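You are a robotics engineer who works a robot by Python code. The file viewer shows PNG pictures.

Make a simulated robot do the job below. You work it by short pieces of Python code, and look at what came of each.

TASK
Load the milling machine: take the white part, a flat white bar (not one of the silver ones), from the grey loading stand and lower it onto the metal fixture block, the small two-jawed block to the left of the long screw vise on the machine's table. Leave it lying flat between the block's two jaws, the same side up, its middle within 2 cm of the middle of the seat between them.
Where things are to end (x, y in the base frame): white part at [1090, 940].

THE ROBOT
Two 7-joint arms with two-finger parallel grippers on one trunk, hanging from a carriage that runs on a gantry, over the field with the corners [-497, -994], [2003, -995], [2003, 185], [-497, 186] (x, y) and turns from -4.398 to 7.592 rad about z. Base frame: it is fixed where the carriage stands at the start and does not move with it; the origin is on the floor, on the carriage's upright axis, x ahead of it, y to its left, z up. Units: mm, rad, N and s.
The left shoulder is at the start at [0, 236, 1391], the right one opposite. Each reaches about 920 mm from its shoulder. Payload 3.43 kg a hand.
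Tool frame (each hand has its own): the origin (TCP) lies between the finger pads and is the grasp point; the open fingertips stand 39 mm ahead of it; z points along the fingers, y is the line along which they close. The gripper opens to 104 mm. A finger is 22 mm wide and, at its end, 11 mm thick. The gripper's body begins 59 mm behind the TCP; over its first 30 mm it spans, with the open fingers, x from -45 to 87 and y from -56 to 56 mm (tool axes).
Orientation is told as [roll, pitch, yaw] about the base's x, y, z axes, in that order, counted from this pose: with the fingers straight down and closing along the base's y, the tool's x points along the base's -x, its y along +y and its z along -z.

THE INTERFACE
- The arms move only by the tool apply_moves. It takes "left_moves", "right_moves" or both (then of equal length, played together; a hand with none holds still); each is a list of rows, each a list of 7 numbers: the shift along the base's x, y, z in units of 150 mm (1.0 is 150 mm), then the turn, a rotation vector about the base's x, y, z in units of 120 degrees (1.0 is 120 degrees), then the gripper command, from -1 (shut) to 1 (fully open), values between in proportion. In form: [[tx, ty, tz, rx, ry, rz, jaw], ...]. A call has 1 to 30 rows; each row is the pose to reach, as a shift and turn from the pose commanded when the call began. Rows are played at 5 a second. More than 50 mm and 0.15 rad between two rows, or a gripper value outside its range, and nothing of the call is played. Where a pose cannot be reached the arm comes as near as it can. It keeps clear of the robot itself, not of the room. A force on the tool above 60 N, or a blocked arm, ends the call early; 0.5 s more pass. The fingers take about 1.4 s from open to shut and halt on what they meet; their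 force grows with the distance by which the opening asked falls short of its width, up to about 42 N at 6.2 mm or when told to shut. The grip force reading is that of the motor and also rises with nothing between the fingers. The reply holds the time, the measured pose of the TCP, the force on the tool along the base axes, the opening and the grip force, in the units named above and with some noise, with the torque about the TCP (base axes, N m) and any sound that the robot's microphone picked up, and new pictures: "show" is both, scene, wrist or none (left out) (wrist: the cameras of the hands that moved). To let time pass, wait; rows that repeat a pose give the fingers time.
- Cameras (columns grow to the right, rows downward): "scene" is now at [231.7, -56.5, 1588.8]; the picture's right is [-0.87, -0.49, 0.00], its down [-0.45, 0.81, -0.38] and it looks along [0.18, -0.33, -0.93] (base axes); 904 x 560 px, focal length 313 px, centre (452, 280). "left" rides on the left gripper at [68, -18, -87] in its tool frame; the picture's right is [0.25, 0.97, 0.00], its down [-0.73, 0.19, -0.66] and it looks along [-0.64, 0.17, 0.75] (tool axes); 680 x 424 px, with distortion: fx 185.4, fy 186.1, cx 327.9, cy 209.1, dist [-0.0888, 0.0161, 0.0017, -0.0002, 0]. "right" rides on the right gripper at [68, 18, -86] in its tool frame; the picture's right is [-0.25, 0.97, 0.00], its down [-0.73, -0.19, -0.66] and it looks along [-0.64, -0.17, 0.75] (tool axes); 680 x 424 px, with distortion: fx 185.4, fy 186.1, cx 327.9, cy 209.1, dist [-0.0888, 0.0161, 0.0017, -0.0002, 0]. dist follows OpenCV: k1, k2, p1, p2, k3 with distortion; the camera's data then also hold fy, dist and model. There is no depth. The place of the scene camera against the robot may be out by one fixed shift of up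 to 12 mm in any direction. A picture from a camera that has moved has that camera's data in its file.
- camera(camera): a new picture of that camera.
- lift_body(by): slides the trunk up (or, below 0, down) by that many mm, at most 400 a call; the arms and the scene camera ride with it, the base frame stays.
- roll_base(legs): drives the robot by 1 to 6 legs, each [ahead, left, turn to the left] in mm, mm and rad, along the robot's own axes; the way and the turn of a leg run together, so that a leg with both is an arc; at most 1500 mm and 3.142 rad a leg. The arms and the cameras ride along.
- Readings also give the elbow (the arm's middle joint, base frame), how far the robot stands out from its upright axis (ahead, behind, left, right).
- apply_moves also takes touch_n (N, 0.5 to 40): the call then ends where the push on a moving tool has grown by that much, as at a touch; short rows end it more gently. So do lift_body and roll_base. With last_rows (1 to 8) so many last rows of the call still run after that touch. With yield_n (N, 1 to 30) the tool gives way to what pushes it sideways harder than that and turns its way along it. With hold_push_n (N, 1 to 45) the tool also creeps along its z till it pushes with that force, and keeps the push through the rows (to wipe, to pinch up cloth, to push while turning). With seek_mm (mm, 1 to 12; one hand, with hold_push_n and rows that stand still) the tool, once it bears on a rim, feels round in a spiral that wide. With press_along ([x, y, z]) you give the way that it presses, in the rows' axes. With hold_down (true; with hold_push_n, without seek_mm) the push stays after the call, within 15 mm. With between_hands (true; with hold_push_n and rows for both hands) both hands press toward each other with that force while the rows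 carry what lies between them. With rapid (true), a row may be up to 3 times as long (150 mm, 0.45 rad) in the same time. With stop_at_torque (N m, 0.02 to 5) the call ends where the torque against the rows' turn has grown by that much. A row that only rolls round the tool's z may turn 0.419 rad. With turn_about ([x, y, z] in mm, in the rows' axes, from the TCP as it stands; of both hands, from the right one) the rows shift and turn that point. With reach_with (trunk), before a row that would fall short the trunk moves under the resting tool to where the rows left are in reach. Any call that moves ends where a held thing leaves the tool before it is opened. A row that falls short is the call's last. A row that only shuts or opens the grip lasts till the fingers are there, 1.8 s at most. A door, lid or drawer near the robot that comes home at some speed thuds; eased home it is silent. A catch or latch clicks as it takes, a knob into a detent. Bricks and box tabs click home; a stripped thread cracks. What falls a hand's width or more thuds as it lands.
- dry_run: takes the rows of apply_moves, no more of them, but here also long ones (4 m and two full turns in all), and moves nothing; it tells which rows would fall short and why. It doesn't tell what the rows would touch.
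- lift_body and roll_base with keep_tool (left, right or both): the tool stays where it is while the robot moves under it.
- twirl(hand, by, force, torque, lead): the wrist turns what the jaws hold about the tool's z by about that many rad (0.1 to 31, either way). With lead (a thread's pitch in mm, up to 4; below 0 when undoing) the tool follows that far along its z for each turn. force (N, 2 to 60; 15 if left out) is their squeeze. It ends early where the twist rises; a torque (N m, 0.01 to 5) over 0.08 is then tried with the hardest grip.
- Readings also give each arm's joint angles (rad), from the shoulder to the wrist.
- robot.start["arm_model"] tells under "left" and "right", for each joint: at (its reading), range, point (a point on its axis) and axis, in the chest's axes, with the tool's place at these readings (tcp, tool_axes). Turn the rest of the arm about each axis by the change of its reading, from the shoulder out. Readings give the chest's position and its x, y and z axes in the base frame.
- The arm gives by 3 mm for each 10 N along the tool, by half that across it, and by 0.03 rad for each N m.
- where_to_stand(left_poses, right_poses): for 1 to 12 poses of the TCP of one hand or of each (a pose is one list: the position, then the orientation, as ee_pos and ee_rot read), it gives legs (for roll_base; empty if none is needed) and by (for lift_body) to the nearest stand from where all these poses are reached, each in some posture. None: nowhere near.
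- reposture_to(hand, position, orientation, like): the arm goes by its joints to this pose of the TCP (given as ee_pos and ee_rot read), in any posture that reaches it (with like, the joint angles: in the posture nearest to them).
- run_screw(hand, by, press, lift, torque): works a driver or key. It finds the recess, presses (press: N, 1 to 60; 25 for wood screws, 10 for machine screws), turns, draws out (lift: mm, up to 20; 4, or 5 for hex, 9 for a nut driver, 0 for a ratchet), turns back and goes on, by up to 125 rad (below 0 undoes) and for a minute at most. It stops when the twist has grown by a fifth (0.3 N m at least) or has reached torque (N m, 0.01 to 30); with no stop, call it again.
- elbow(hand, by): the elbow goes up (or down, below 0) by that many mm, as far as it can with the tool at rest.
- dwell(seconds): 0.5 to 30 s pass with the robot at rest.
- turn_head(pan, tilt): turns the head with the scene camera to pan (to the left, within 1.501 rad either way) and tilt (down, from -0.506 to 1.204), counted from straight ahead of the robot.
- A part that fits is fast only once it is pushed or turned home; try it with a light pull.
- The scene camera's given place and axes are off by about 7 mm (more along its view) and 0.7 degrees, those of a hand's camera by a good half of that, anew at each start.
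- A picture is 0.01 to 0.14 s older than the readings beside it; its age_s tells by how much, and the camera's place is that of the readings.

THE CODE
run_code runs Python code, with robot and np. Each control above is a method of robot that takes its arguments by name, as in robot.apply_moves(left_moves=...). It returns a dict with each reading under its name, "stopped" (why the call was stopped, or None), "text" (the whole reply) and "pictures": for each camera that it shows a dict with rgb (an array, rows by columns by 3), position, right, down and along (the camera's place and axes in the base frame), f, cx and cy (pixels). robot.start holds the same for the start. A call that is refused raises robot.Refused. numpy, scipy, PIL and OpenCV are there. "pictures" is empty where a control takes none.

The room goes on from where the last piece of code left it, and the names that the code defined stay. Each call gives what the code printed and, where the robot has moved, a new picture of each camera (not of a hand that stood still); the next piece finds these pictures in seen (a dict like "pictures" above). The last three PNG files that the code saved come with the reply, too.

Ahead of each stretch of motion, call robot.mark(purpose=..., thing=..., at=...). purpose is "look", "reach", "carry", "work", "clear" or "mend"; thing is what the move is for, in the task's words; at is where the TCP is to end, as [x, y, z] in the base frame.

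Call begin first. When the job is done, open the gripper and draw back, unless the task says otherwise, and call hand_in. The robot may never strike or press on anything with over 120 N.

Request:
begin()

```text
The code runs in /workdir/runs/start0.
time_s: 0.0
left_ee_pos: [474.2, 51.4, 1073.2]
left_ee_rot: [0.0, -0.001, 0.0]
left_contact_force: [0.1, -0.5, 0.2]
left_ft_torque: [0.02, 0.01, -0.01]
left_width: 104.2
left_finger_force: 0.0
left_joint angles: [-0.372, 0.103, 0.688, 1.269, 1.847, 2.861, 2.218]
left_elbow: [148.7, 182.5, 1144.5]
right_ee_pos: [279.4, -289.9, 1090.4]
right_ee_rot: [0.0, 0.001, 0.0]
right_contact_force: [0.3, 0.9, 0.7]
right_ft_torque: [0.0, 0.02, 0.01]
right_width: 104.0
right_finger_force: 0.1
right_joint angles: [0.192, -1.037, 1.269, 1.829, 1.847, 2.861, 1.655]
right_elbow: [-63.2, -221.9, 1159.6]
trunk travel left (down, up): [-405.0, 235.0]
robot x, y, heading: [0.2, 0.1, -0.005]
stands out: [537.0, 217.0, 328.0, 356.0]
chest position: [0.0, 1.9, 1391.7]
chest axes: [[1.0, 0.0, 0.0], [0.0, 1.0, 0.0], [0.0, 0.0, 1.0]]
head pan, tilt: [-1.061, 1.183]
at 0 s; pictures: scene, right, left
```

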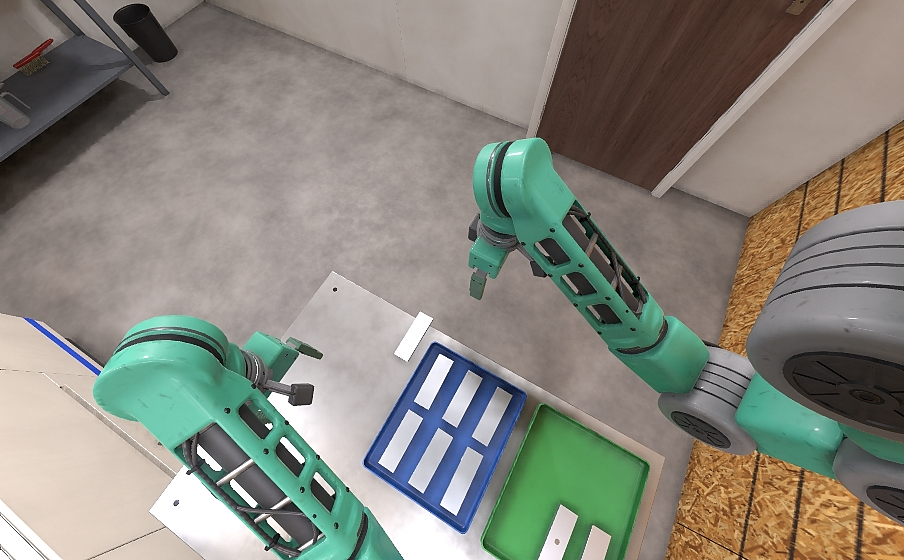

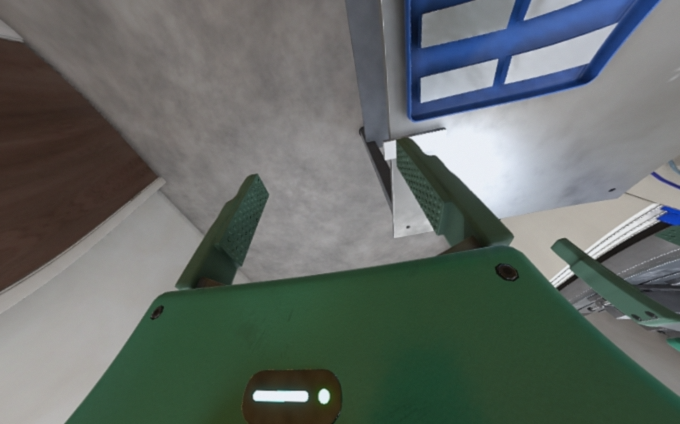

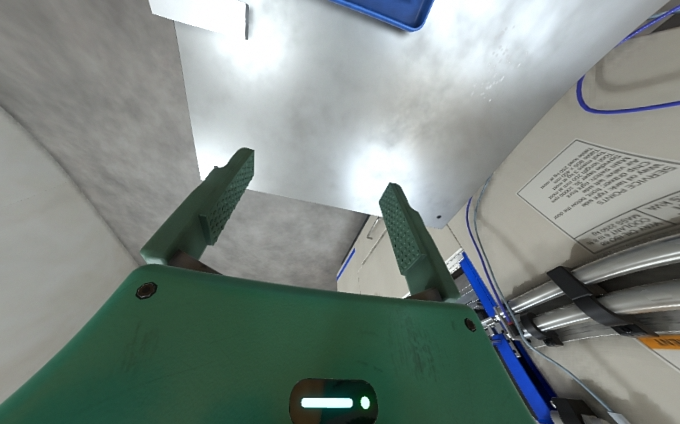

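```python
from PIL import Image
import cv2, json
s=robot.start
print(s.keys())
for k,p in s['pictures'].items():
    print(k,{a:b for a,b in p.items() if a!='rgb'})
print(s['arm_model'])
def crop(p,box,sc,name):
    im=Image.fromarray(p['rgb']).crop(box); im=im.resize((int(im.width*sc),int(im.height*sc)),Image.BICUBIC); im.save(name)
P0=s['pictures']
crop(P0['scene'],(340,270,540,450),5,'a.png')
crop(P0['right'],(340,80,500,250),5,'b.png')
crop(P0['left'],(120,0,320,120),5,'c.png')
```

```text
dict_keys(['stopped', 'text', 'time_s', 'left_ee_pos', 'left_ee_rot', 'left_contact_force', 'left_ft_torque', 'left_width', 'left_finger_force', 'left_joint angles', 'left_elbow', 'right_ee_pos', 'right_ee_rot', 'right_contact_force', 'right_ft_torque', 'right_width', 'right_finger_force', 'right_joint angles', 'right_elbow', 'trunk travel left (down, up)', 'robot x, y, heading', 'stands out', 'chest position', 'chest axes', 'head pan, tilt', 'pictures', 'arm_model'])
scene {'position': array([ 231.7,  -56.5, 1588.8]), 'right': array([-0.8726, -0.4885,  0.    ]), 'down': array([-0.4523,  0.8078, -0.378 ]), 'along': array([ 0.1846, -0.3298, -0.9258]), 'f': 313.3, 'cx': 452.0, 'cy': 280.0, 'age_s': 0.083}
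right {'position': array([ 211.6, -271.1, 1176. ]), 'right': array([0.2523, 0.9677, 0.0011]), 'down': array([ 0.7287, -0.1907,  0.6578]), 'along': array([ 0.6367, -0.1652, -0.7533]), 'f': 185.4, 'cx': 327.9, 'cy': 209.1, 'fy': 186.1, 'dist': array([-0.0888,  0.0161,  0.0017, -0.0002,  0.    ]), 'model': 'radial', 'age_s': 0.097}
left {'position': array([ 405.1,   34.4, 1160. ]), 'right': array([-2.533e-01,  9.674e-01, -9.000e-04]), 'down': array([0.7293, 0.1915, 0.6569]), 'along': array([ 0.6357,  0.1657, -0.754 ]), 'f': 185.4, 'cx': 327.9, 'cy': 209.1, 'fy': 186.1, 'dist': array([-0.0888,  0.0161,  0.0017, -0.0002,  0.    ]), 'model': 'radial', 'age_s': 0.101}
{'left': {'at': [-0.37123, 0.10367, 0.68714, 1.26938, 1.84691, 2.8599, 2.21814], 'range': [[-1.8675, 1.8675], [-1.15192, 2.16421], [-0.45379, 1.65806], [0.03491, 2.56563], [-2.86234, 2.86234], [-2.86234, 2.86234], [-3.00197, 3.00197]], 'point': [[0.0, 235.9, 102.8], [0.0, 235.9, 0.0], [15.6, 229.8, -160.8], [147.3, 178.5, -247.8], [262.9, 133.6, -224.3], [473.5, 51.5, -103.9], [473.5, 51.5, -173.9]], 'axis': [[0.0, 0.0, 1.0], [-0.3628, -0.9319, 0.0], [-0.3628, -0.9319, 0.0], [-0.3628, -0.9319, 0.0], [-0.8225, 0.3202, -0.4701], [-0.6907, 0.5223, 0.5002], [0.0, 0.0, 1.0]], 'slides': [False, False, False, False, False, False, False], 'tcp': [473.5, 51.5, -318.4], 'tool_axes': [[-1.0, 0.0, 0.0], [0.0, 1.0, 0.0], [0.0, 0.0, -1.0]]}, 'right': {'at': [0.19268, -1.03707, 1.26955, 1.82841, 1.84708, 2.8599, 1.65387], 'range': [[-1.8675, 1.8675], [-1.15192, 2.16421], [-0.45379, 1.65806], [0.03491, 2.56563], [-2.86234, 2.86234], [-2.86234, 2.86234], [-3.00197, 3.00197]], 'point': [[0.0, -235.9, 102.8], [0.0, -235.9, 0.0], [-136.6, -209.2, -82.2], [-64.2, -223.4, -231.0], [57.5, -247.1, -207.3], [279.2, -290.4, -86.8], [279.3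, -290.4, -156.8]], 'axis': [[0.0, 0.0, -1.0], [-0.1916, -0.9815, 0.0], [-0.1916, -0.9815, 0.0], [-0.1916, -0.9815, 0.0], [0.866, -0.169, 0.4706], [0.8632, 0.0722, -0.4996], [0.0006, 0.0, -1.0]], 'slides': [False, False, False, False, False, False, False], 'tcp': [279.4, -290.4, -301.3], 'tool_axes': [[-1.0, -0.0004, -0.0006], [-0.0004, 1.0, 0.0], [0.0006, 0.0, -1.0]]}}
at 0 s; pictures: a.png, b.png, c.png
```

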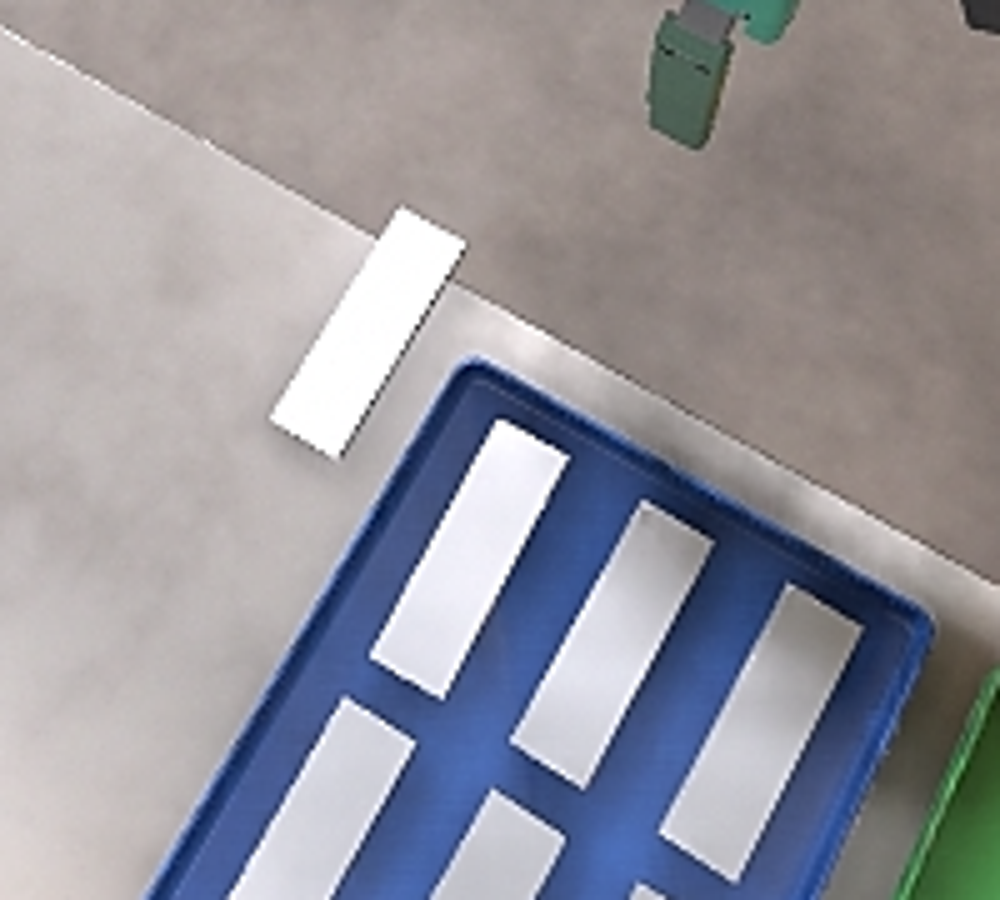

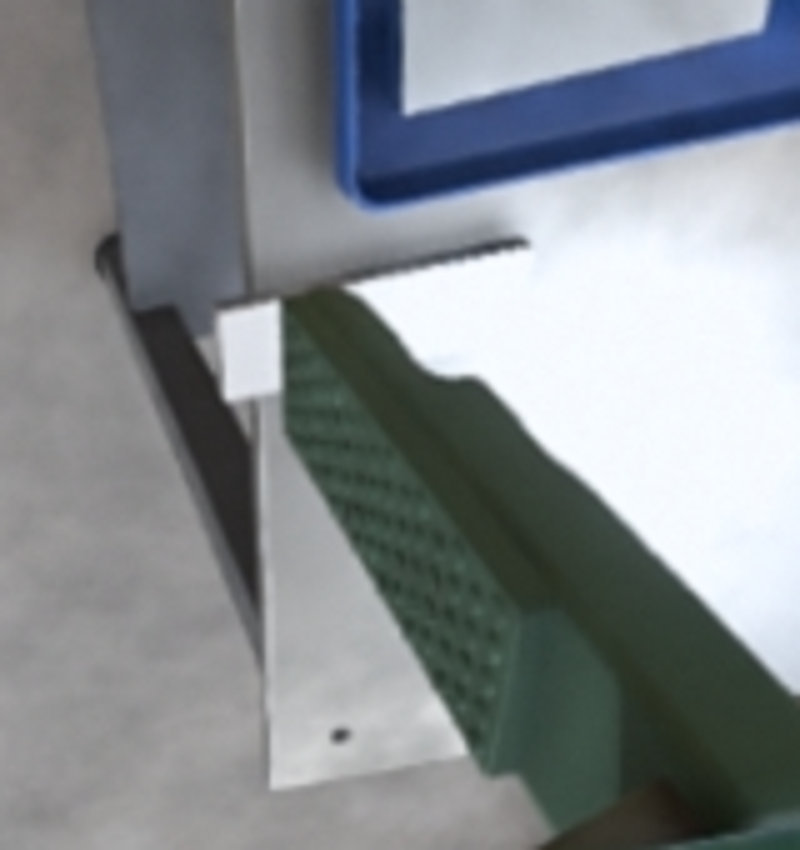

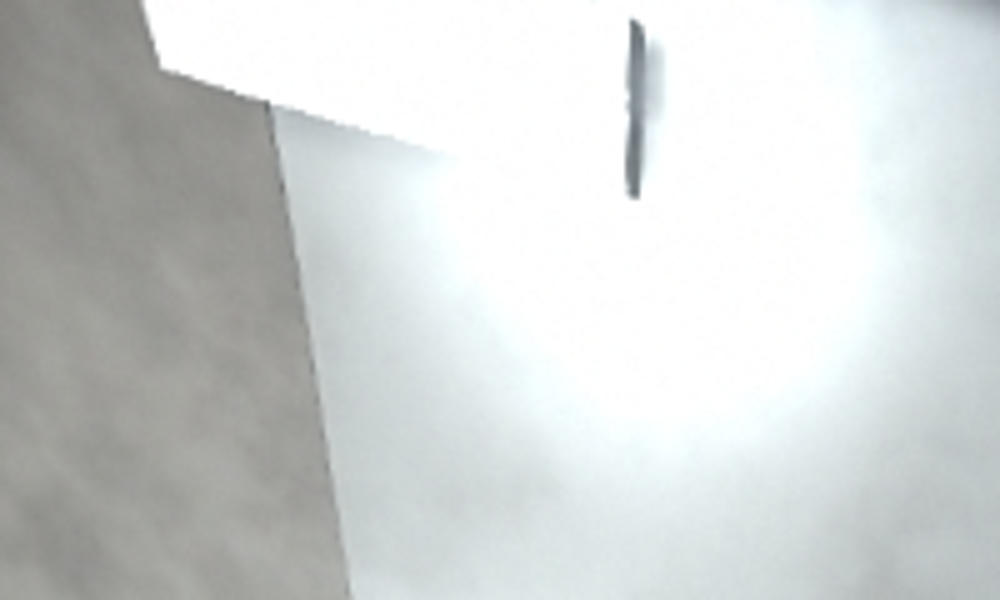

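```python
def ray(p,u,v):
    if 'dist' in p and p.get('dist') is not None:
        K=np.array([[p['f'],0,p['cx']],[0,p['fy'],p['cy']],[0,0,1]])
        xy=cv2.undistortPointsIter(np.array([[[u,v]]],float),K,np.array(p['dist']),None,None,(3,100,1e-9))[0,0]
    else: xy=np.array([(u-p['cx'])/p['f'],(v-p['cy'])/p['f']])
    d=xy[0]*np.array(p['right'])+xy[1]*np.array(p['down'])+np.array(p['along'])
    return np.array(p['position'],float),d/np.linalg.norm(d)
def onz(p,u,v,z):
    o,d=ray(p,u,v); return o+d*(z-o[2])/d[2]
def tri(*obs):
    A=np.zeros((3,3));b=np.zeros(3);R=[ray(*o) for o in obs]
    for o,d in R:
        M=np.eye(3)-np.outer(d,d);A+=M;b+=M@o
    X=np.linalg.solve(A,b)
    return X.round(1),[round(float(np.linalg.norm(np.cross(X-o,d))),1) for o,d in R]
def proj(p,X):
    X=np.array(X,float)-p['position'];c=np.array([X@p['right'],X@p['down'],X@p['along']])
    if 'dist' in p:
        K=np.array([[p['f'],0,p['cx']],[0,p['fy'],p['cy']],[0,0,1]])
        return cv2.projectPoints(c[None],np.zeros(3),np.zeros(3),K,np.array(p['dist']))[0].ravel()
    return np.array([p['cx']+p['f']*c[0]/c[2],p['cy']+p['f']*c[1]/c[2]])
S,Rr,L=P0['scene'],P0['right'],P0['left']
sc=lambda x,y:(S,340+x/5-.5,270+y/5-.5)
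rc=lambda x,y:(Rr,340+x/5-.5,80+y/5-.5)
lc=lambda x,y:(L,120+x/5-.5,y/5-.5)
print('far,-y',tri(sc(402,205),rc(225,402),lc(160,68)))
print('near,-y',tri(sc(467,242),rc(217,310)))
print('near,+y',tri(sc(338,459),rc(528,248),lc(630,18)))
print('far,+y',tri(sc(270,420),lc(628,198)))
print('corner',tri((S,333,271),rc(272,790),(L,201,180)))
print('corner2',tri((S,149,511),(L,447,227),(Rr,625,193)))
print('hole',tri((S,335,289.5),rc(340,735)))
print('hole2',tri((S,176.5,503.5),(L,438.5,216.5),(Rr,612,189)))
for z in (860,870,880,890):
  print(z,[onz(*sc(*c),z).round(0) for c in [(402,205),(467,242),(338,459),(270,420)]])
```

```text
far,-y (array([ 410. , -207.3,  828.9]), [8.3, 7.2, 2.4])
near,-y (array([ 366.2, -207.9,  842.6]), [7.1, 7.1])
near,+y (array([372.2, -86.9, 827.2]), [7.3, 5.3, 3.5])
far,+y (array([414.5, -92.3, 808.6]), [3.4, 3.4])
corner (array([ 679.1, -190.3,  816.6]), [7.6, 5.3, 4.3])
corner2 (array([655.5, 413.4, 834.4]), [13.6, 8.4, 12.8])
hole (array([ 632.9, -152.4,  824.1]), [5.5, 5.5])
hole2 (array([630.1, 377.6, 828.7]), [4.4, 6.2, 7.0])
860 [array([ 406., -209.,  860.]), array([ 369., -208.,  860.]), array([369., -92., 860.]), array([405., -92., 860.])]
870 [array([ 403., -207.,  870.]), array([ 367., -206.,  870.]), array([367., -92., 870.]), array([403., -91., 870.])]
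880 [array([ 401., -205.,  880.]), array([ 365., -204.,  880.]), array([365., -91., 880.]), array([400., -91., 880.])]
890 [array([ 399., -202.,  890.]), array([ 363., -202.,  890.]), array([363., -91., 890.]), array([398., -90., 890.])]
at 0 s; pictures: none, as the robot has not moved
```

```python
robot.mark(purpose="look",thing="metal fixture block on the milling machine",at=s['right_ee_pos'])
r=robot.turn_head(pan=0.8,tilt=0.55)
print(r['text'])
S1=r['pictures']['scene']
```

```text
time_s: 2.2
left_ee_pos: [474.2, 51.4, 1073.3]
left_ee_rot: [0.0, -0.001, 0.0]
left_contact_force: [-0.3, 0.4, -0.1]
left_ft_torque: [-0.03, -0.02, 0.03]
left_width: 104.2
left_finger_force: 0.1
left_joint angles: [-0.372, 0.103, 0.688, 1.269, 1.847, 2.861, 2.218]
left_elbow: [148.7, 182.5, 1144.5]
right_ee_pos: [279.4, -289.9, 1090.4]
right_ee_rot: [0.0, 0.001, 0.0]
right_contact_force: [-0.3, 0.5, 0.0]
right_ft_torque: [0.01, 0.01, 0.02]
right_width: 104.0
right_finger_force: 0.1
right_joint angles: [0.192, -1.037, 1.269, 1.829, 1.847, 2.861, 1.655]
right_elbow: [-63.2, -221.9, 1159.6]
trunk travel left (down, up): [-405.0, 235.0]
robot x, y, heading: [0.2, 0.1, -0.005]
stands out: [537.0, 217.0, 328.0, 356.0]
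chest position: [0.0, 1.9, 1391.7]
chest axes: [[1.0, 0.0, 0.0], [0.0, 1.0, 0.0], [0.0, 0.0, 1.0]]
head pan, tilt: [0.798, 0.55]
at 2 s; pictures: scene
```

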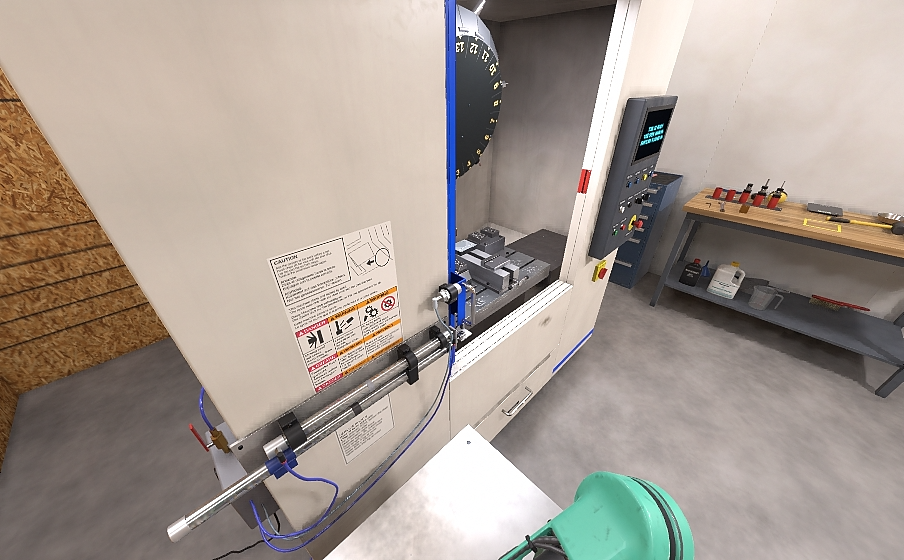

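```python
print({a:b for a,b in S1.items() if a!='rgb'})
crop(S1,(420,190,620,390),5,'a.png')
for z in (800,850,900,950,1000): print(z,proj(S1,[1090,940,z]))
print(tri((S,149,511),(S1,469,425)))
print(tri((S,176.5,503.5),(S1,469,442)))
def ony(p,u,v,y):
    o,d=ray(p,u,v); return o+d*(y-o[1])/d[1]
for y in (450,500,550):
    print(y,[ony(S1,u,v,y).round(0) for u,v in [(453,100),(452,376),(572,288),(560,281),(620,0),(590,258),(628,98),(677,96),(553,374),(594,328)]])
```

```text
{'position': array([ 274.8,   76.5, 1645.1]), 'right': array([ 0.7151, -0.699 ,  0.    ]), 'down': array([-0.3656, -0.374 , -0.8523]), 'along': array([ 0.5958,  0.6095, -0.523 ]), 'f': 313.3, 'cx': 452.0, 'cy': 280.0, 'age_s': 0.086}
800 [447.55321532 301.39522631]
850 [447.47177504 292.43636271]
900 [447.38729604 283.14322429]
950 [447.29960503 273.4967466 ]
1000 [447.20851526 263.47638737]
(array([750.8, 489.1, 697.5]), [4.5, 4.5])
(array([715.2, 456.1, 680.7]), [5.3, 5.3])
450 [array([ 642.,  450., 1630.]), array([ 640.,  450., 1053.]), array([1242.,  450., 1033.]), array([1130.,  450., 1111.]), array([1132.,  450., 1802.]), array([1342.,  450., 1117.]), array([1316.,  450., 1621.]), array([1786.,  450., 1619.]), array([1259.,  450.,  576.]), array([1646.,  450.,  608.])]
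500 [array([ 691.,  500., 1628.]), array([689., 500., 974.]), array([1372.,  500.,  951.]), array([1245.,  500., 1039.]), array([1247.,  500., 1823.]), array([1484.,  500., 1047.]), array([1455.,  500., 1618.]), array([1989.,  500., 1616.]), array([1391.,  500.,  432.]), array([1829.,  500.,  469.])]
550 [array([ 740.,  550., 1626.]), array([738., 550., 895.]), array([1501.,  550.,  869.]), array([1359.,  550.,  967.]), array([1362.,  550., 1844.]), array([1627.,  550.,  976.]), array([1595.,  550., 1615.]), array([2191.,  550., 1613.]), array([1523.,  550.,  289.]), array([2013.,  550.,  330.])]
at 2 s; pictures: a.png
```

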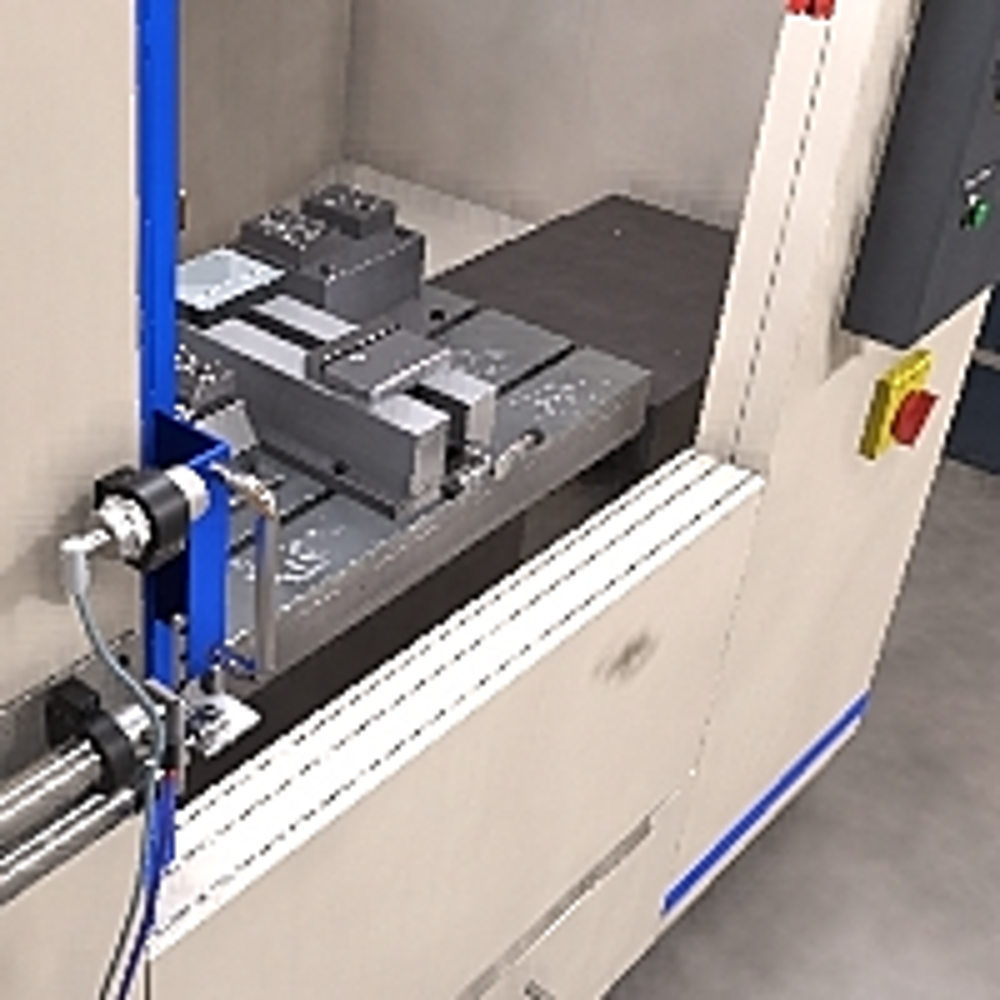

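```python
def avg(cam,n=6):
    ps=[robot.camera(camera=cam)['pictures'][cam] for _ in range(n)]
    p=dict(ps[-1]); p['rgb']=np.mean([q['rgb'].astype(float) for q in ps],0).round().astype(np.uint8); return p
S1=avg('scene')
def cropg(p,box,sc,name,g=1.0,grid=0):
    a=(255*(p['rgb']/255.)**g).astype(np.uint8)
    im=Image.fromarray(a).crop(box); im=im.resize((int(im.width*sc),int(im.height*sc)),Image.LANCZOS); im.save(name)
cropg(S1,(445,215,535,305),11,'a.png',0.7)
print(onz(S1,469,425,825),onz(S,149,511,825))
La=avg('left');Ra=avg('right')
cropg(La,(400,150,680,424),3.5,'b.png')
cropg(Ra,(500,150,680,424),3.5,'c.png')
```

```text
[690.81057365 432.69344925 825.        ] [672.42986923 411.63340111 825.        ]
at 2 s; pictures: a.png, b.png, c.png
```

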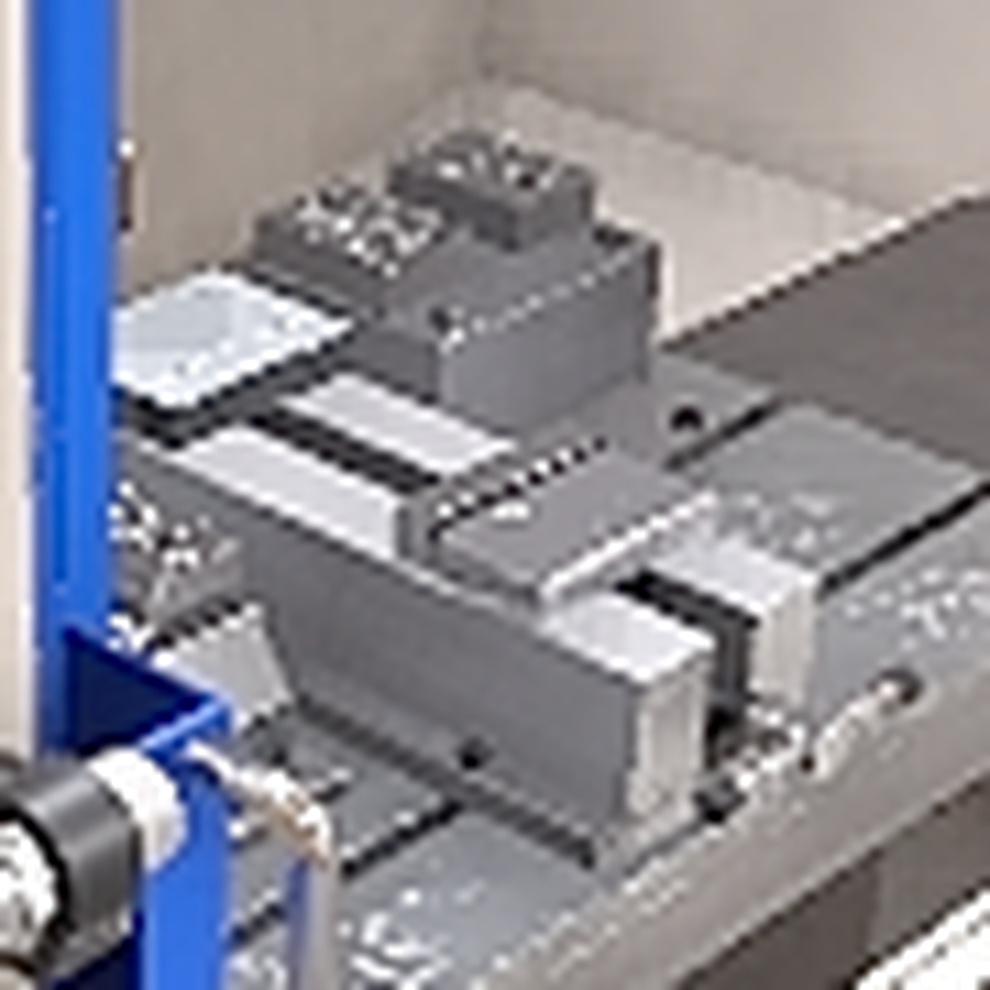

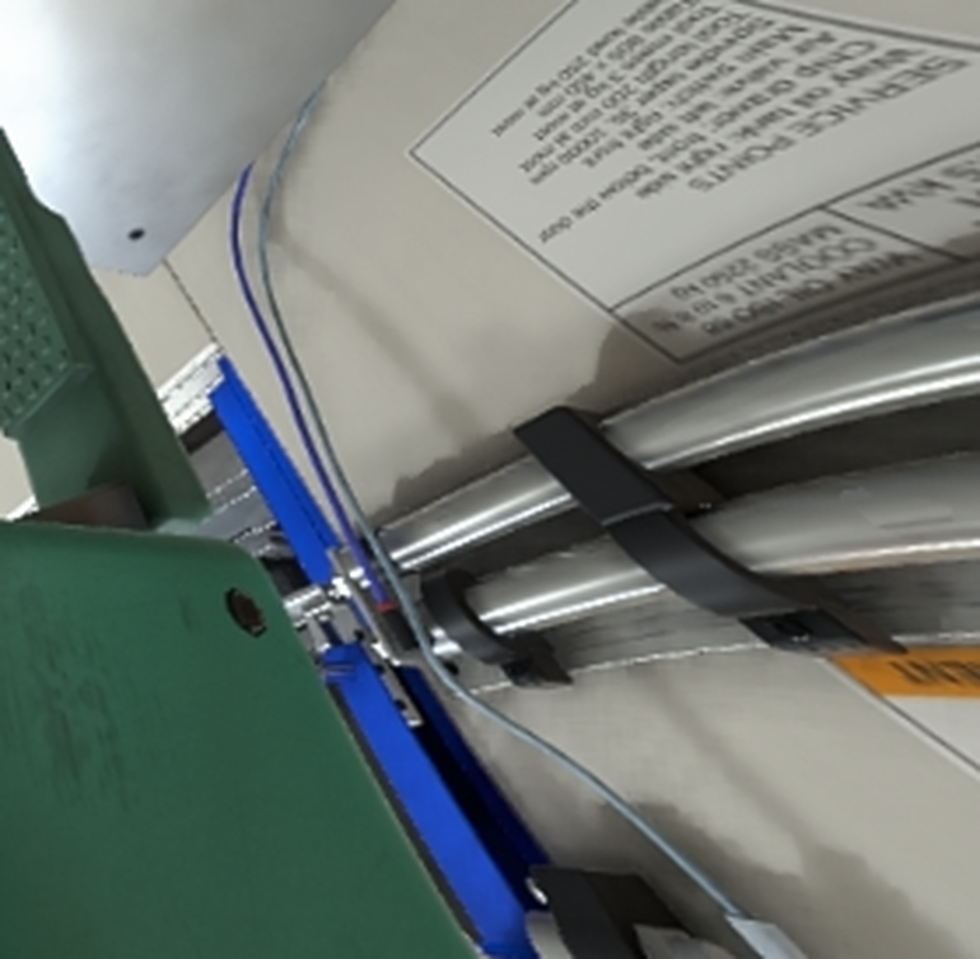

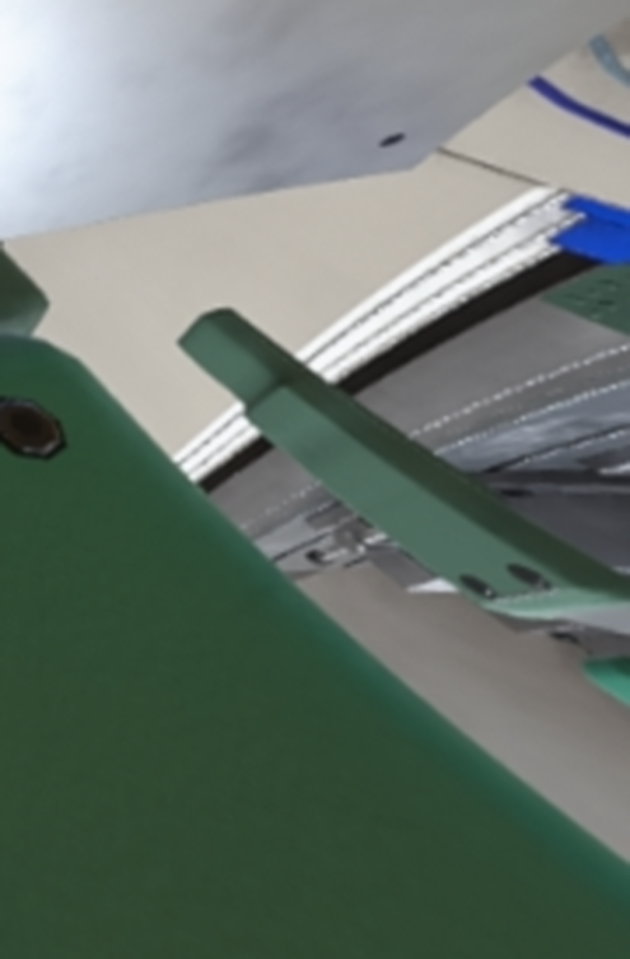

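```python
c1=lambda x,y:(S1,445+x/11-.5,215+y/11-.5)
for z in (1000,):
  for n,pts,dz in [('Rjaw',[(395,170),(465,135),(590,175),(520,210)],0),('Ljaw',[(255,230),(330,190),(450,235),(380,280)],0),('top',[(445,340),(655,245)],-20),('fix',[(112,490),(240,545),(160,595)],0),('fixtop',[(255,605),(150,660)],-20)]:
    print(n,[onz(*c1(*p),z+dz).round(0) for p in pts])
# door bottom / sill corner
print(tri((S1,450,381),(La,400+220/3.5,150+342/3.5),(Ra,500+555/3.5,150+187/3.5)))
print(tri((S1,412,382),(La,400+520/3.5,150+420/3.5)))
print(onz(S1,553,379,0),onz(S1,592,336,0))
```

```text
Rjaw [array([1474., 1087., 1000.]), array([1532., 1092., 1000.]), array([1536., 1017., 1000.]), array([1479., 1013., 1000.])]
Ljaw [array([1373., 1085., 1000.]), array([1433., 1092., 1000.]), array([1433., 1017., 1000.]), array([1372., 1007., 1000.])]
top [array([1378.,  972.,  980.]), array([1530.,  971.,  980.])]
fix [array([1142.,  947., 1000.]), array([1145.,  879., 1000.]), array([1095.,  873., 1000.])]
fixtop [array([1141.,  866.,  980.]), array([1082.,  865.,  980.])]
(array([772.6, 609.3, 788.3]), [10.4, 3.2, 7.3])
(array([593.9, 552. , 985.3]), [1.3, 1.3])
[1750.648883    628.75563294    0.        ] [2345.35424496  637.49439603    0.        ]
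at 2 s; pictures: none, as the robot has not moved
```

```python
robot.mark(purpose="look",thing="metal fixture block on the milling machine",at=s['right_ee_pos'])
r=robot.turn_head(pan=-0.08,tilt=0.42)
S2=avg('scene')
print({a:b for a,b in S2.items() if a!='rgb'})
u,v=proj(S2,[1090,940,970]);print(u,v)
u,v=int(u),int(v)
cropg(S2,(u-50,v-70,u+110,v+60),6,'a.png',0.7)
cropg(S2,(0,0,330,560),2,'b.png',0.8)
```

```text
{'position': array([ 310.4,   -8.6, 1659.2]), 'right': array([-0.0779, -0.997 ,  0.    ]), 'down': array([-0.4072,  0.0318, -0.9128]), 'along': array([ 0.91  , -0.0711, -0.4085]), 'f': 313.3, 'cx': 452.0, 'cy': 280.0, 'age_s': 0.073}
110.5577152347202 395.95780310637656
at 4 s; pictures: scene, a.png, b.png
```

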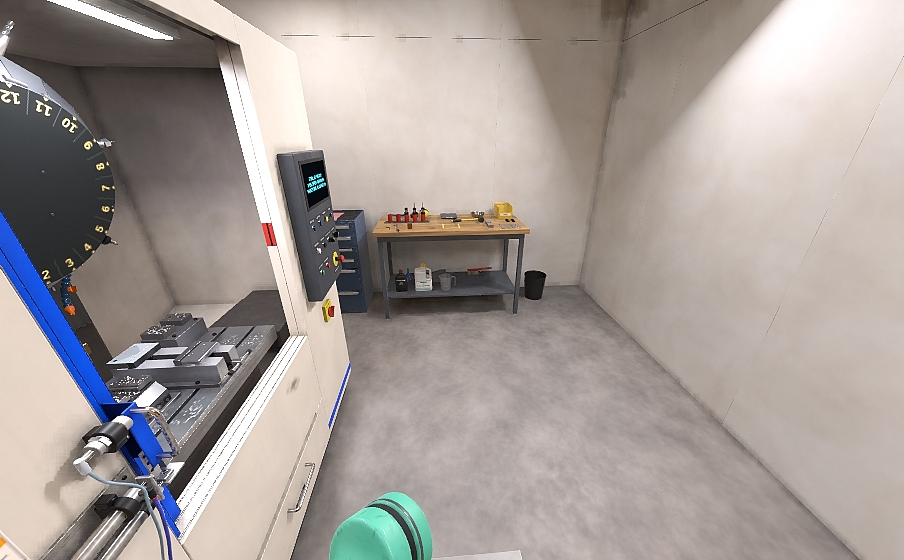

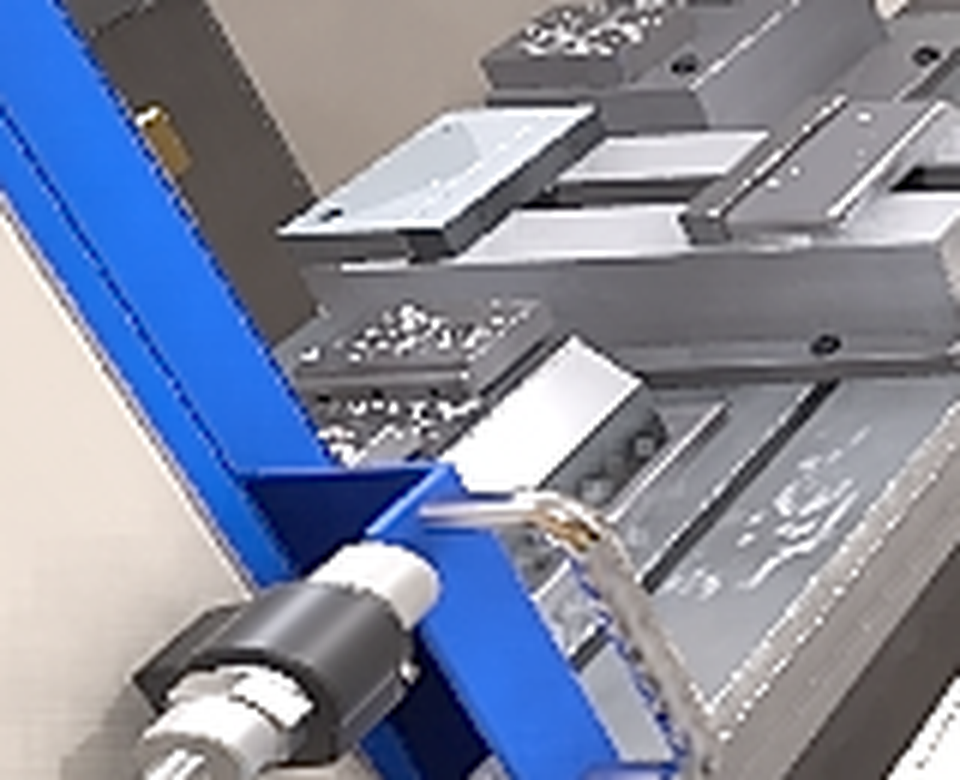

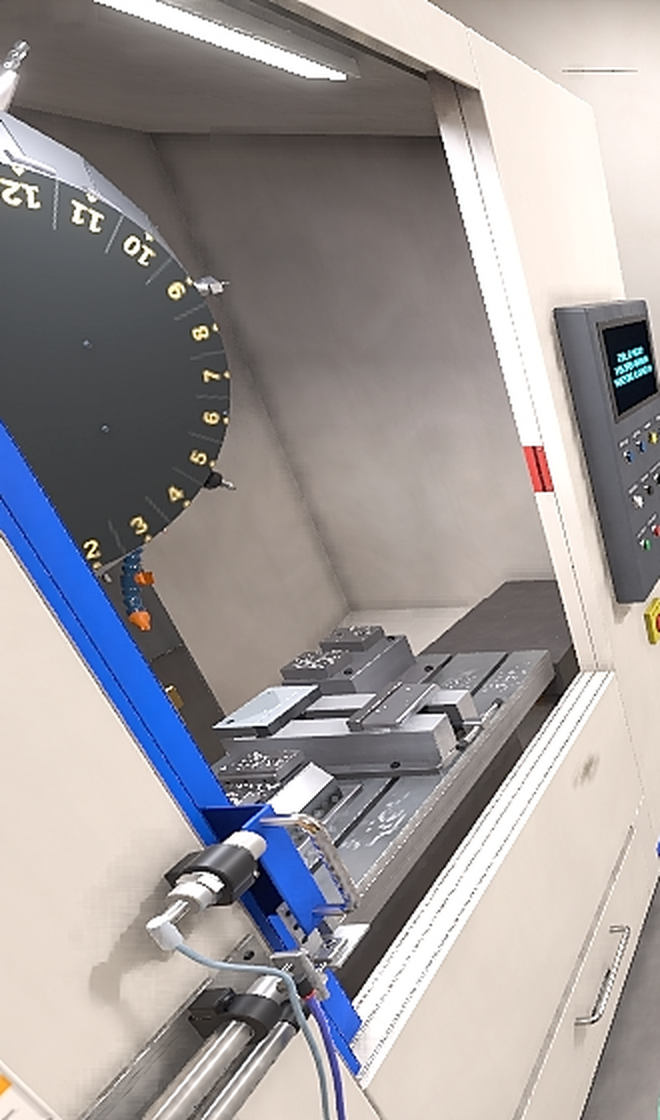

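```python
from scipy.spatial.transform import Rotation as Rot
from scipy.optimize import least_squares
def match(A,B):
    # warp B to A's orientation to help SIFT
    K=np.array([[A['f'],0,A['cx']],[0,A['f'],A['cy']],[0,0,1]])
    RA=np.array([A['right'],A['down'],A['along']]);RB=np.array([B['right'],B['down'],B['along']])
    H=K@RA@RB.T@np.linalg.inv(K)
    U=np.array([[2,0,.5],[0,2,.5],[0,0,1.]])
    a=cv2.warpPerspective(cv2.cvtColor(A['rgb'],7),U,(1808,1120),flags=cv2.INTER_CUBIC)
    b=cv2.warpPerspective(cv2.cvtColor(B['rgb'],7),U@H,(1808,1120),flags=cv2.INTER_CUBIC)
    sf=cv2.SIFT_create();ka,da=sf.detectAndCompute(a,None);kb,db=sf.detectAndCompute(b,None)
    ms=[m for m,n in cv2.BFMatcher().knnMatch(da,db,k=2) if m.distance<.7*n.distance]
    pa=cv2.perspectiveTransform(np.array([[ka[m.queryIdx].pt for m in ms]]),np.linalg.inv(U))[0]
    pb=cv2.perspectiveTransform(np.array([[kb[m.trainIdx].pt for m in ms]]),np.linalg.inv(U@H))[0]
    return pa,pb
pa,pb=match(S1,S2)
for a,b in zip(pa,pb):
    X,e=tri((S1,*a),(S2,*b))
    if a[0]<640: print(a.round(0),b.round(0),X.round(0),e)
c2=lambda x,y:(S2,60+x/6-.5,325+y/6-.5)
for z in (960,980,1000):
  print(z,'Rjaw',[onz(*c2(*p),z).round(0)[:2] for p in [(535,297),(463,373),(330,312),(275,378)]],'Ljaw',[onz(*c2(*p),z).round(0)[:2] for p in [(475,398),(315,405)]],'top',[onz(*c2(*p),z-20).round(0)[:2] for p in [(575,340),(440,455)]])
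```

```text
16. 1658.] [23.6, 23.6]
[467. 168.] [ 88. 254.] [1303. 1034. 1345.] [3.9, 3.9]
[467. 444.] [328. 322.] [ 251.   11. 1703.] [41.1, 41.1]
[468. 163.] [ 68. 264.] [ 864.  617. 1476.] [12.8, 12.8]
[470. 238.] [147. 338.] [1541. 1218.  884.] [5.8, 5.8]
[471. 277.] [417. 291.] [ 172.  -15. 1727.] [0.2, 0.2]
[472.  51.] [  9. 100.] [1197.  926. 1745.] [3.1, 3.1]
[473. 248.] [156. 348.] [1494. 1153.  859.] [3.8, 3.8]
[473.  48.] [10. 97.] [1190.  915. 1749.] [3.4, 3.4]
[474.  46.] [11. 95.] [1196.  916. 1755.] [3.4, 3.4]
[475.  52.] [ 17. 102.] [1195.  911. 1740.] [3.8, 3.8]
[475. 264.] [328. 290.] [  92.  -83. 1769.] [7.1, 7.1]
[475.  48.] [15. 97.] [1209.  922. 1752.] [3.2, 3.2]
[477. 251.] [165. 351.] [1494. 1122.  847.] [5.7, 5.7]
[477. 262.] [167. 363.] [1287.  938.  933.] [2.7, 2.7]
[479. 305.] [194. 416.] [1191.  834.  777.] [3.9, 3.9]
[479. 264.] [173. 365.] [1325.  957.  895.] [3.5, 3.5]
[480. 300.] [193. 408.] [1222.  853.  784.] [3.6, 3.6]
[480. 300.] [193. 408.] [1222.  853.  784.] [3.6, 3.6]
[481. 152.] [106. 229.] [1410. 1053. 1395.] [3.5, 3.5]
[482. 244.] [169. 338.] [1546. 1132.  876.] [4.6, 4.6]
[483.  57.] [ 39. 110.] [1241.  918. 1728.] [3.5, 3.5]
[483. 304.] [183. 432.] [ 765.  463. 1179.] [15.4, 15.4]
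[483. 245.] [172. 338.] [1544. 1118.  875.] [4.1, 4.1]
[484.  59.] [ 43. 112.] [1264.  932. 1726.] [3.2, 3.2]
[484. 279.] [186. 382.] [1193.  813.  927.] [3.8, 3.8]
[485. 283.] [192. 384.] [1312.  905.  817.] [4.0, 4.0]
[485.  52.] [ 40. 103.] [1251.  918. 1744.] [3.4, 3.4]
[485.  60.] [ 47. 114.] [1259.  922. 1720.] [3.6, 3.6]
[485.  46.] [37. 96.] [1244.  910. 1757.] [3.2, 3.2]
[486. 318.] [331. 285.] [ 152.  -40. 1749.] [28.3, 28.3]
[487.  27.] [240. 302.] [ 278.   22. 1652.] [44.7, 44.7]
[488. 284.] [197. 382.] [1341.  910.  798.] [3.1, 3.1]
[488.  48.] [46. 99.] [1263.  913. 1753.] [3.7, 3.7]
[488.  48.] [46. 99.] [1263.  913. 1753.] [3.7, 3.7]
[489.  52.] [ 50. 103.] [1279.  922. 1746.] [3.6, 3.6]
[489.  52.] [ 50. 103.] [1279.  922. 1746.] [3.6, 3.6]
[489. 137.] [111. 208.] [1405. 1004. 1464.] [4.0, 4.0]
[490. 234.] [180. 322.] [1679. 1178.  881.] [5.8, 5.8]
[492. 120.] [103. 186.] [1393.  988. 1531.] [3.5, 3.5]
[492. 122.] [105. 189.] [1397.  989. 1522.] [2.9, 2.9]
[492.  69.] [ 68. 124.] [1304.  925. 1699.] [2.8, 2.8]
[493.  65.] [ 67. 119.] [1316.  936. 1712.] [3.3, 3.3]
[493. 104.] [438. 275.] [ 210.    5. 1673.] [28.6, 28.6]
[495. 121.] [111. 188.] [1413.  986. 1524.] [4.2, 4.2]
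[496. 103.] [100. 166.] [1386.  967. 1590.] [3.9, 3.9]
[496. 121.] [113. 187.] [1420.  985. 1526.] [3.9, 3.9]
[496. 121.] [113. 187.] [1420.  985. 1526.] [3.9, 3.9]
[496.  84.] [ 88. 143.] [1372.  959. 1653.] [3.2, 3.2]
[496.  84.] [ 88. 143.] [1372.  959. 1653.] [3.2, 3.2]
[498. 232.] [189. 315.] [1708. 1147.  896.] [5.2, 5.2]
[499. 234.] [194. 317.] [1713. 1136.  885.] [6.0, 6.0]
[503. 276.] [215. 364.] [1346.  824.  877.] [3.2, 3.2]
[505. 284.] [223. 371.] [1380.  830.  814.] [1.9, 1.9]
[505. 284.] [223. 371.] [1380.  830.  814.] [1.9, 1.9]
[505. 297.] [231. 384.] [1388.  827.  737.] [1.4, 1.4]
[506. 244.] [208. 326.] [1658. 1045.  864.] [7.0, 7.0]
[506. 244.] [208. 326.] [1658. 1045.  864.] [7.0, 7.0]
[506. 244.] [208. 326.] [1641. 1032.  874.] [7.8, 7.8]
[506. 244.] [208. 326.] [1641. 1032.  874.] [7.8, 7.8]
[509. 269.] [388. 259.] [ 121.  -30. 1738.] [10.3, 10.3]
[510. 238.] [212. 315.] [1773. 1096.  856.] [4.6, 4.6]
[511. 281.] [230. 365.] [1397.  811.  831.] [4.8, 4.8]
[511. 272.] [225. 354.] [1385.  807.  891.] [3.6, 3.6]
[517. 246.] [225. 321.] [1784. 1052.  813.] [5.0, 5.0]
[522. 269.] [238. 347.] [1393.  754.  919.] [5.7, 5.7]
[530. 535.] [484. 213.] [ 251.   38. 1680.] [35.6, 35.6]
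[531. 256.] [337. 219.] [ 106.  -44. 1724.] [29.0, 29.0]
[534. 259.] [253. 327.] [1733.  891.  797.] [4.4, 4.4]
[543. 320.] [290. 385.] [1509.  660.  612.] [3.1, 3.1]
[544. 228.] [441. 212.] [1.370e+02 1.000e+00 1.701e+03] [5.2, 5.2]
[546. 320.] [294. 383.] [1523.  652.  608.] [3.8, 3.8]
[547. 263.] [269. 325.] [1725.  805.  809.] [2.9, 2.9]
[547. 322.] [296. 384.] [1546.  656.  582.] [3.5, 3.5]
[547. 246.] [263. 306.] [1878.  898.  838.] [0.9, 0.9]
[549. 264.] [272. 325.] [1750.  803.  794.] [3.3, 3.3]
[550. 272.] [277. 332.] [1775.  803.  735.] [3.7, 3.7]
[551. 270.] [278. 330.] [1790.  804.  740.] [3.7, 3.7]
[554. 370.] [330. 426.] [1824.  665.  -11.] [6.4, 6.4]
[559. 277.] [517. 311.] [ 179.   31. 1720.] [13.9, 13.9]
[562. 260.] [326. 293.] [-730. -376. 2174.] [11.9, 11.9]
[563. 365.] [350. 262.] [ 234.   16. 1690.] [44.1, 44.1]
[565. 285.] [300. 337.] [1786.  700.  690.] [2.8, 2.8]
[568. 370.] [343. 414.] [2085.  660. -197.] [1.0, 1.0]
[569. 288.] [303. 340.] [1667.  630.  752.] [4.8, 4.8]
[575. 197.] [331. 285.] [  80.  -49. 1733.] [42.4, 42.4]
[576. 353.] [339. 409.] [1100.  317.  874.] [23.9, 23.9]
[577. 294.] [318. 339.] [2191.  772.  398.] [0.5, 0.5]
[577. 294.] [318. 339.] [2191.  772.  398.] [0.5, 0.5]
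[579. 195.] [270. 247.] [1695.  692. 1224.] [0.1, 0.1]
[583. 189.] [272. 242.] [1717.  690. 1245.] [3.8, 3.8]
[583. 170.] [263. 224.] [1714.  708. 1330.] [2.8, 2.8]
[585. 178.] [269. 232.] [1698.  684. 1297.] [4.5, 4.5]
[585. 166.] [264. 220.] [1720.  703. 1345.] [2.6, 2.6]
[586. 166.] [264. 220.] [1697.  692. 1351.] [3.2, 3.2]
[587. 170.] [267. 223.] [1706.  687. 1331.] [2.1, 2.1]
[587. 261.] [309. 307.] [1772.  611.  880.] [2.2, 2.2]
[587. 261.] [309. 307.] [1772.  611.  880.] [2.2, 2.2]
[589. 255.] [309. 300.] [1855.  641.  878.] [1.7, 1.7]
[590. 336.] [350. 370.] [2470.  689. -110.] [3.1, 3.1]
[593. 279.] [326. 320.] [2034.  641.  644.] [2.5, 2.5]
[595. 249.] [313. 292.] [1921.  637.  889.] [0.5, 0.5]
[596. 267.] [323. 308.] [2047.  648.  722.] [1.7, 1.7]
[597. 276.] [328. 316.] [2058.  634.  661.] [4.9, 4.9]
[599. 266.] [325. 306.] [2027.  627.  745.] [3.4, 3.4]
[601. 278.] [333. 316.] [2083.  612.  645.] [3.7, 3.7]
[601. 278.] [333. 316.] [2083.  612.  645.] [3.7, 3.7]
[603.  71.] [224.  77.] [ 590.  176. 1680.] [42.7, 42.7]
[603. 278.] [334. 315.] [2083.  601.  649.] [3.6, 3.6]
[604. 261.] [327. 299.] [2100.  631.  754.] [2.7, 2.7]
[604. 191.] [410. 531.] [ 296.   35. 1650.] [46.6, 46.6]
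[608. 175.] [410. 531.] [ 296.   35. 1650.] [46.6, 46.6]
[610. 260.] [333. 295.] [2284.  656.  688.] [1.5, 1.5]
[617. 249.] [335. 282.] [2403.  667.  726.] [5.5, 5.5]
[621. 201.] [321. 238.] [2726.  821.  954.] [12.2, 12.2]
[621. 205.] [316. 246.] [1894.  564. 1162.] [1.4, 1.4]
[621. 228.] [328. 266.] [2024.  569. 1005.] [0.8, 0.8]
[623. 205.] [317. 246.] [1848.  543. 1178.] [1.4, 1.4]
[626. 201.] [325. 238.] [2720.  785.  961.] [10.0, 10.0]
[630. 265.] [351. 250.] [ 290.   33. 1653.] [46.5, 46.5]
[630. 226.] [335. 263.] [2150.  562.  979.] [3.2, 3.2]
[631. 176.] [319. 216.] [2742.  811. 1128.] [7.1, 7.1]
[631. 220.] [334. 258.] [2082.  547. 1035.] [4.0, 4.0]
[632. 226.] [337. 262.] [2174.  560.  976.] [2.8, 2.8]
[632.  62.] [266. 120.] [1910.  682. 1737.] [2.1, 2.1]
[633. 221.] [336. 258.] [2143.  554. 1012.] [2.8, 2.8]
[634. 218.] [335. 254.] [2179.  565. 1021.] [1.6, 1.6]
[634. 218.] [335. 254.] [2179.  565. 1021.] [1.6, 1.6]
[636. 172.] [316. 216.] [1918.  548. 1312.] [2.8, 2.8]
[638. 159.] [312. 205.] [1884.  546. 1375.] [2.3, 2.3]
[638.  11.] [246.  75.] [1677.  618. 1867.] [1.8, 1.8]
[639. 118.] [295. 172.] [1790.  558. 1537.] [3.8, 3.8]
[639.   7.] [246.  75.] [1650.  607. 1867.] [3.0, 3.0]
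[640. 143.] [438. 275.] [ 176.   19. 1686.] [37.6, 37.6]
960 Rjaw [array([1195.,  917.]), array([1136.,  908.]), array([1191., 1018.]), array([1140., 1002.])] Ljaw [array([1117.,  887.]), array([1118.,  964.])] top [array([1182.,  895.]), array([1100.,  898.])]
980 Rjaw [array([1170.,  891.]), array([1113.,  882.]), array([1166.,  989.]), array([1116.,  973.])] Ljaw [array([1094.,  862.]), array([1095.,  936.])] top [array([1158.,  870.]), array([1078.,  873.])]
1000 Rjaw [array([1144.,  864.]), array([1089.,  856.]), array([1141.,  959.]), array([1093.,  944.])] Ljaw [array([1071.,  836.]), array([1072.,  908.])] top [array([1134.,  844.]), array([1056.,  847.])]
at 4 s; pictures: none, as the robot has not moved
```

```python
S2=avg('scene',12)
cropg(S2,(100,365,175,415),14,'a.png',0.8)
def ortho(p,z,x0,x1,y0,y1,res,name,g=0.8,step=20):
    xs=np.arange(x0,x1,1/res);ys=np.arange(y1,y0,-1/res)
    X,Y=np.meshgrid(xs,ys);W=np.stack([X,Y,np.full_like(X,z)],-1)-p['position']
    c=W@np.array([p['right'],p['down'],p['along']]).T
    x=c[...,0]/c[...,2];y=c[...,1]/c[...,2]
    fy=p.get('fy',p['f'])
    if 'dist' in p:
        k1,k2,p1,p2,k3=p['dist'];r2=x*x+y*y;k=1+k1*r2+k2*r2*r2
        x,y=x*k+2*p1*x*y+p2*(r2+2*x*x),y*k+p1*(r2+2*y*y)+2*p2*x*y
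    im=cv2.remap((255*(p['rgb']/255.)**g).astype(np.uint8),(p['cx']+p['f']*x).astype(np.float32),(p['cy']+fy*y).astype(np.float32),cv2.INTER_CUBIC)
    for gx in range(int(np.ceil(x0/step)*step),int(x1),step):
        u=int((gx-x0)*res);cv2.line(im,(u,0),(u,12),(255,0,0),1);cv2.putText(im,str(gx),(u-15,25),0,.4,(255,0,0),1)
        for gy in range(int(np.ceil(y0/step)*step),int(y1),step):
            cv2.circle(im,(u,int((y1-gy)*res)),1,(255,0,0),-1)
    for gy in range(int(np.ceil(y0/step)*step),int(y1),step):
        v=int((y1-gy)*res);cv2.line(im,(0,v),(12,v),(255,0,0),1);cv2.putText(im,str(gy),(14,v+4),0,.4,(255,0,0),1)
    Image.fromarray(im).save(name); return im
ortho(S2,975,1020,1220,820,1020,4,'b.png')
```

```text
at 4 s; pictures: a.png, b.png
```

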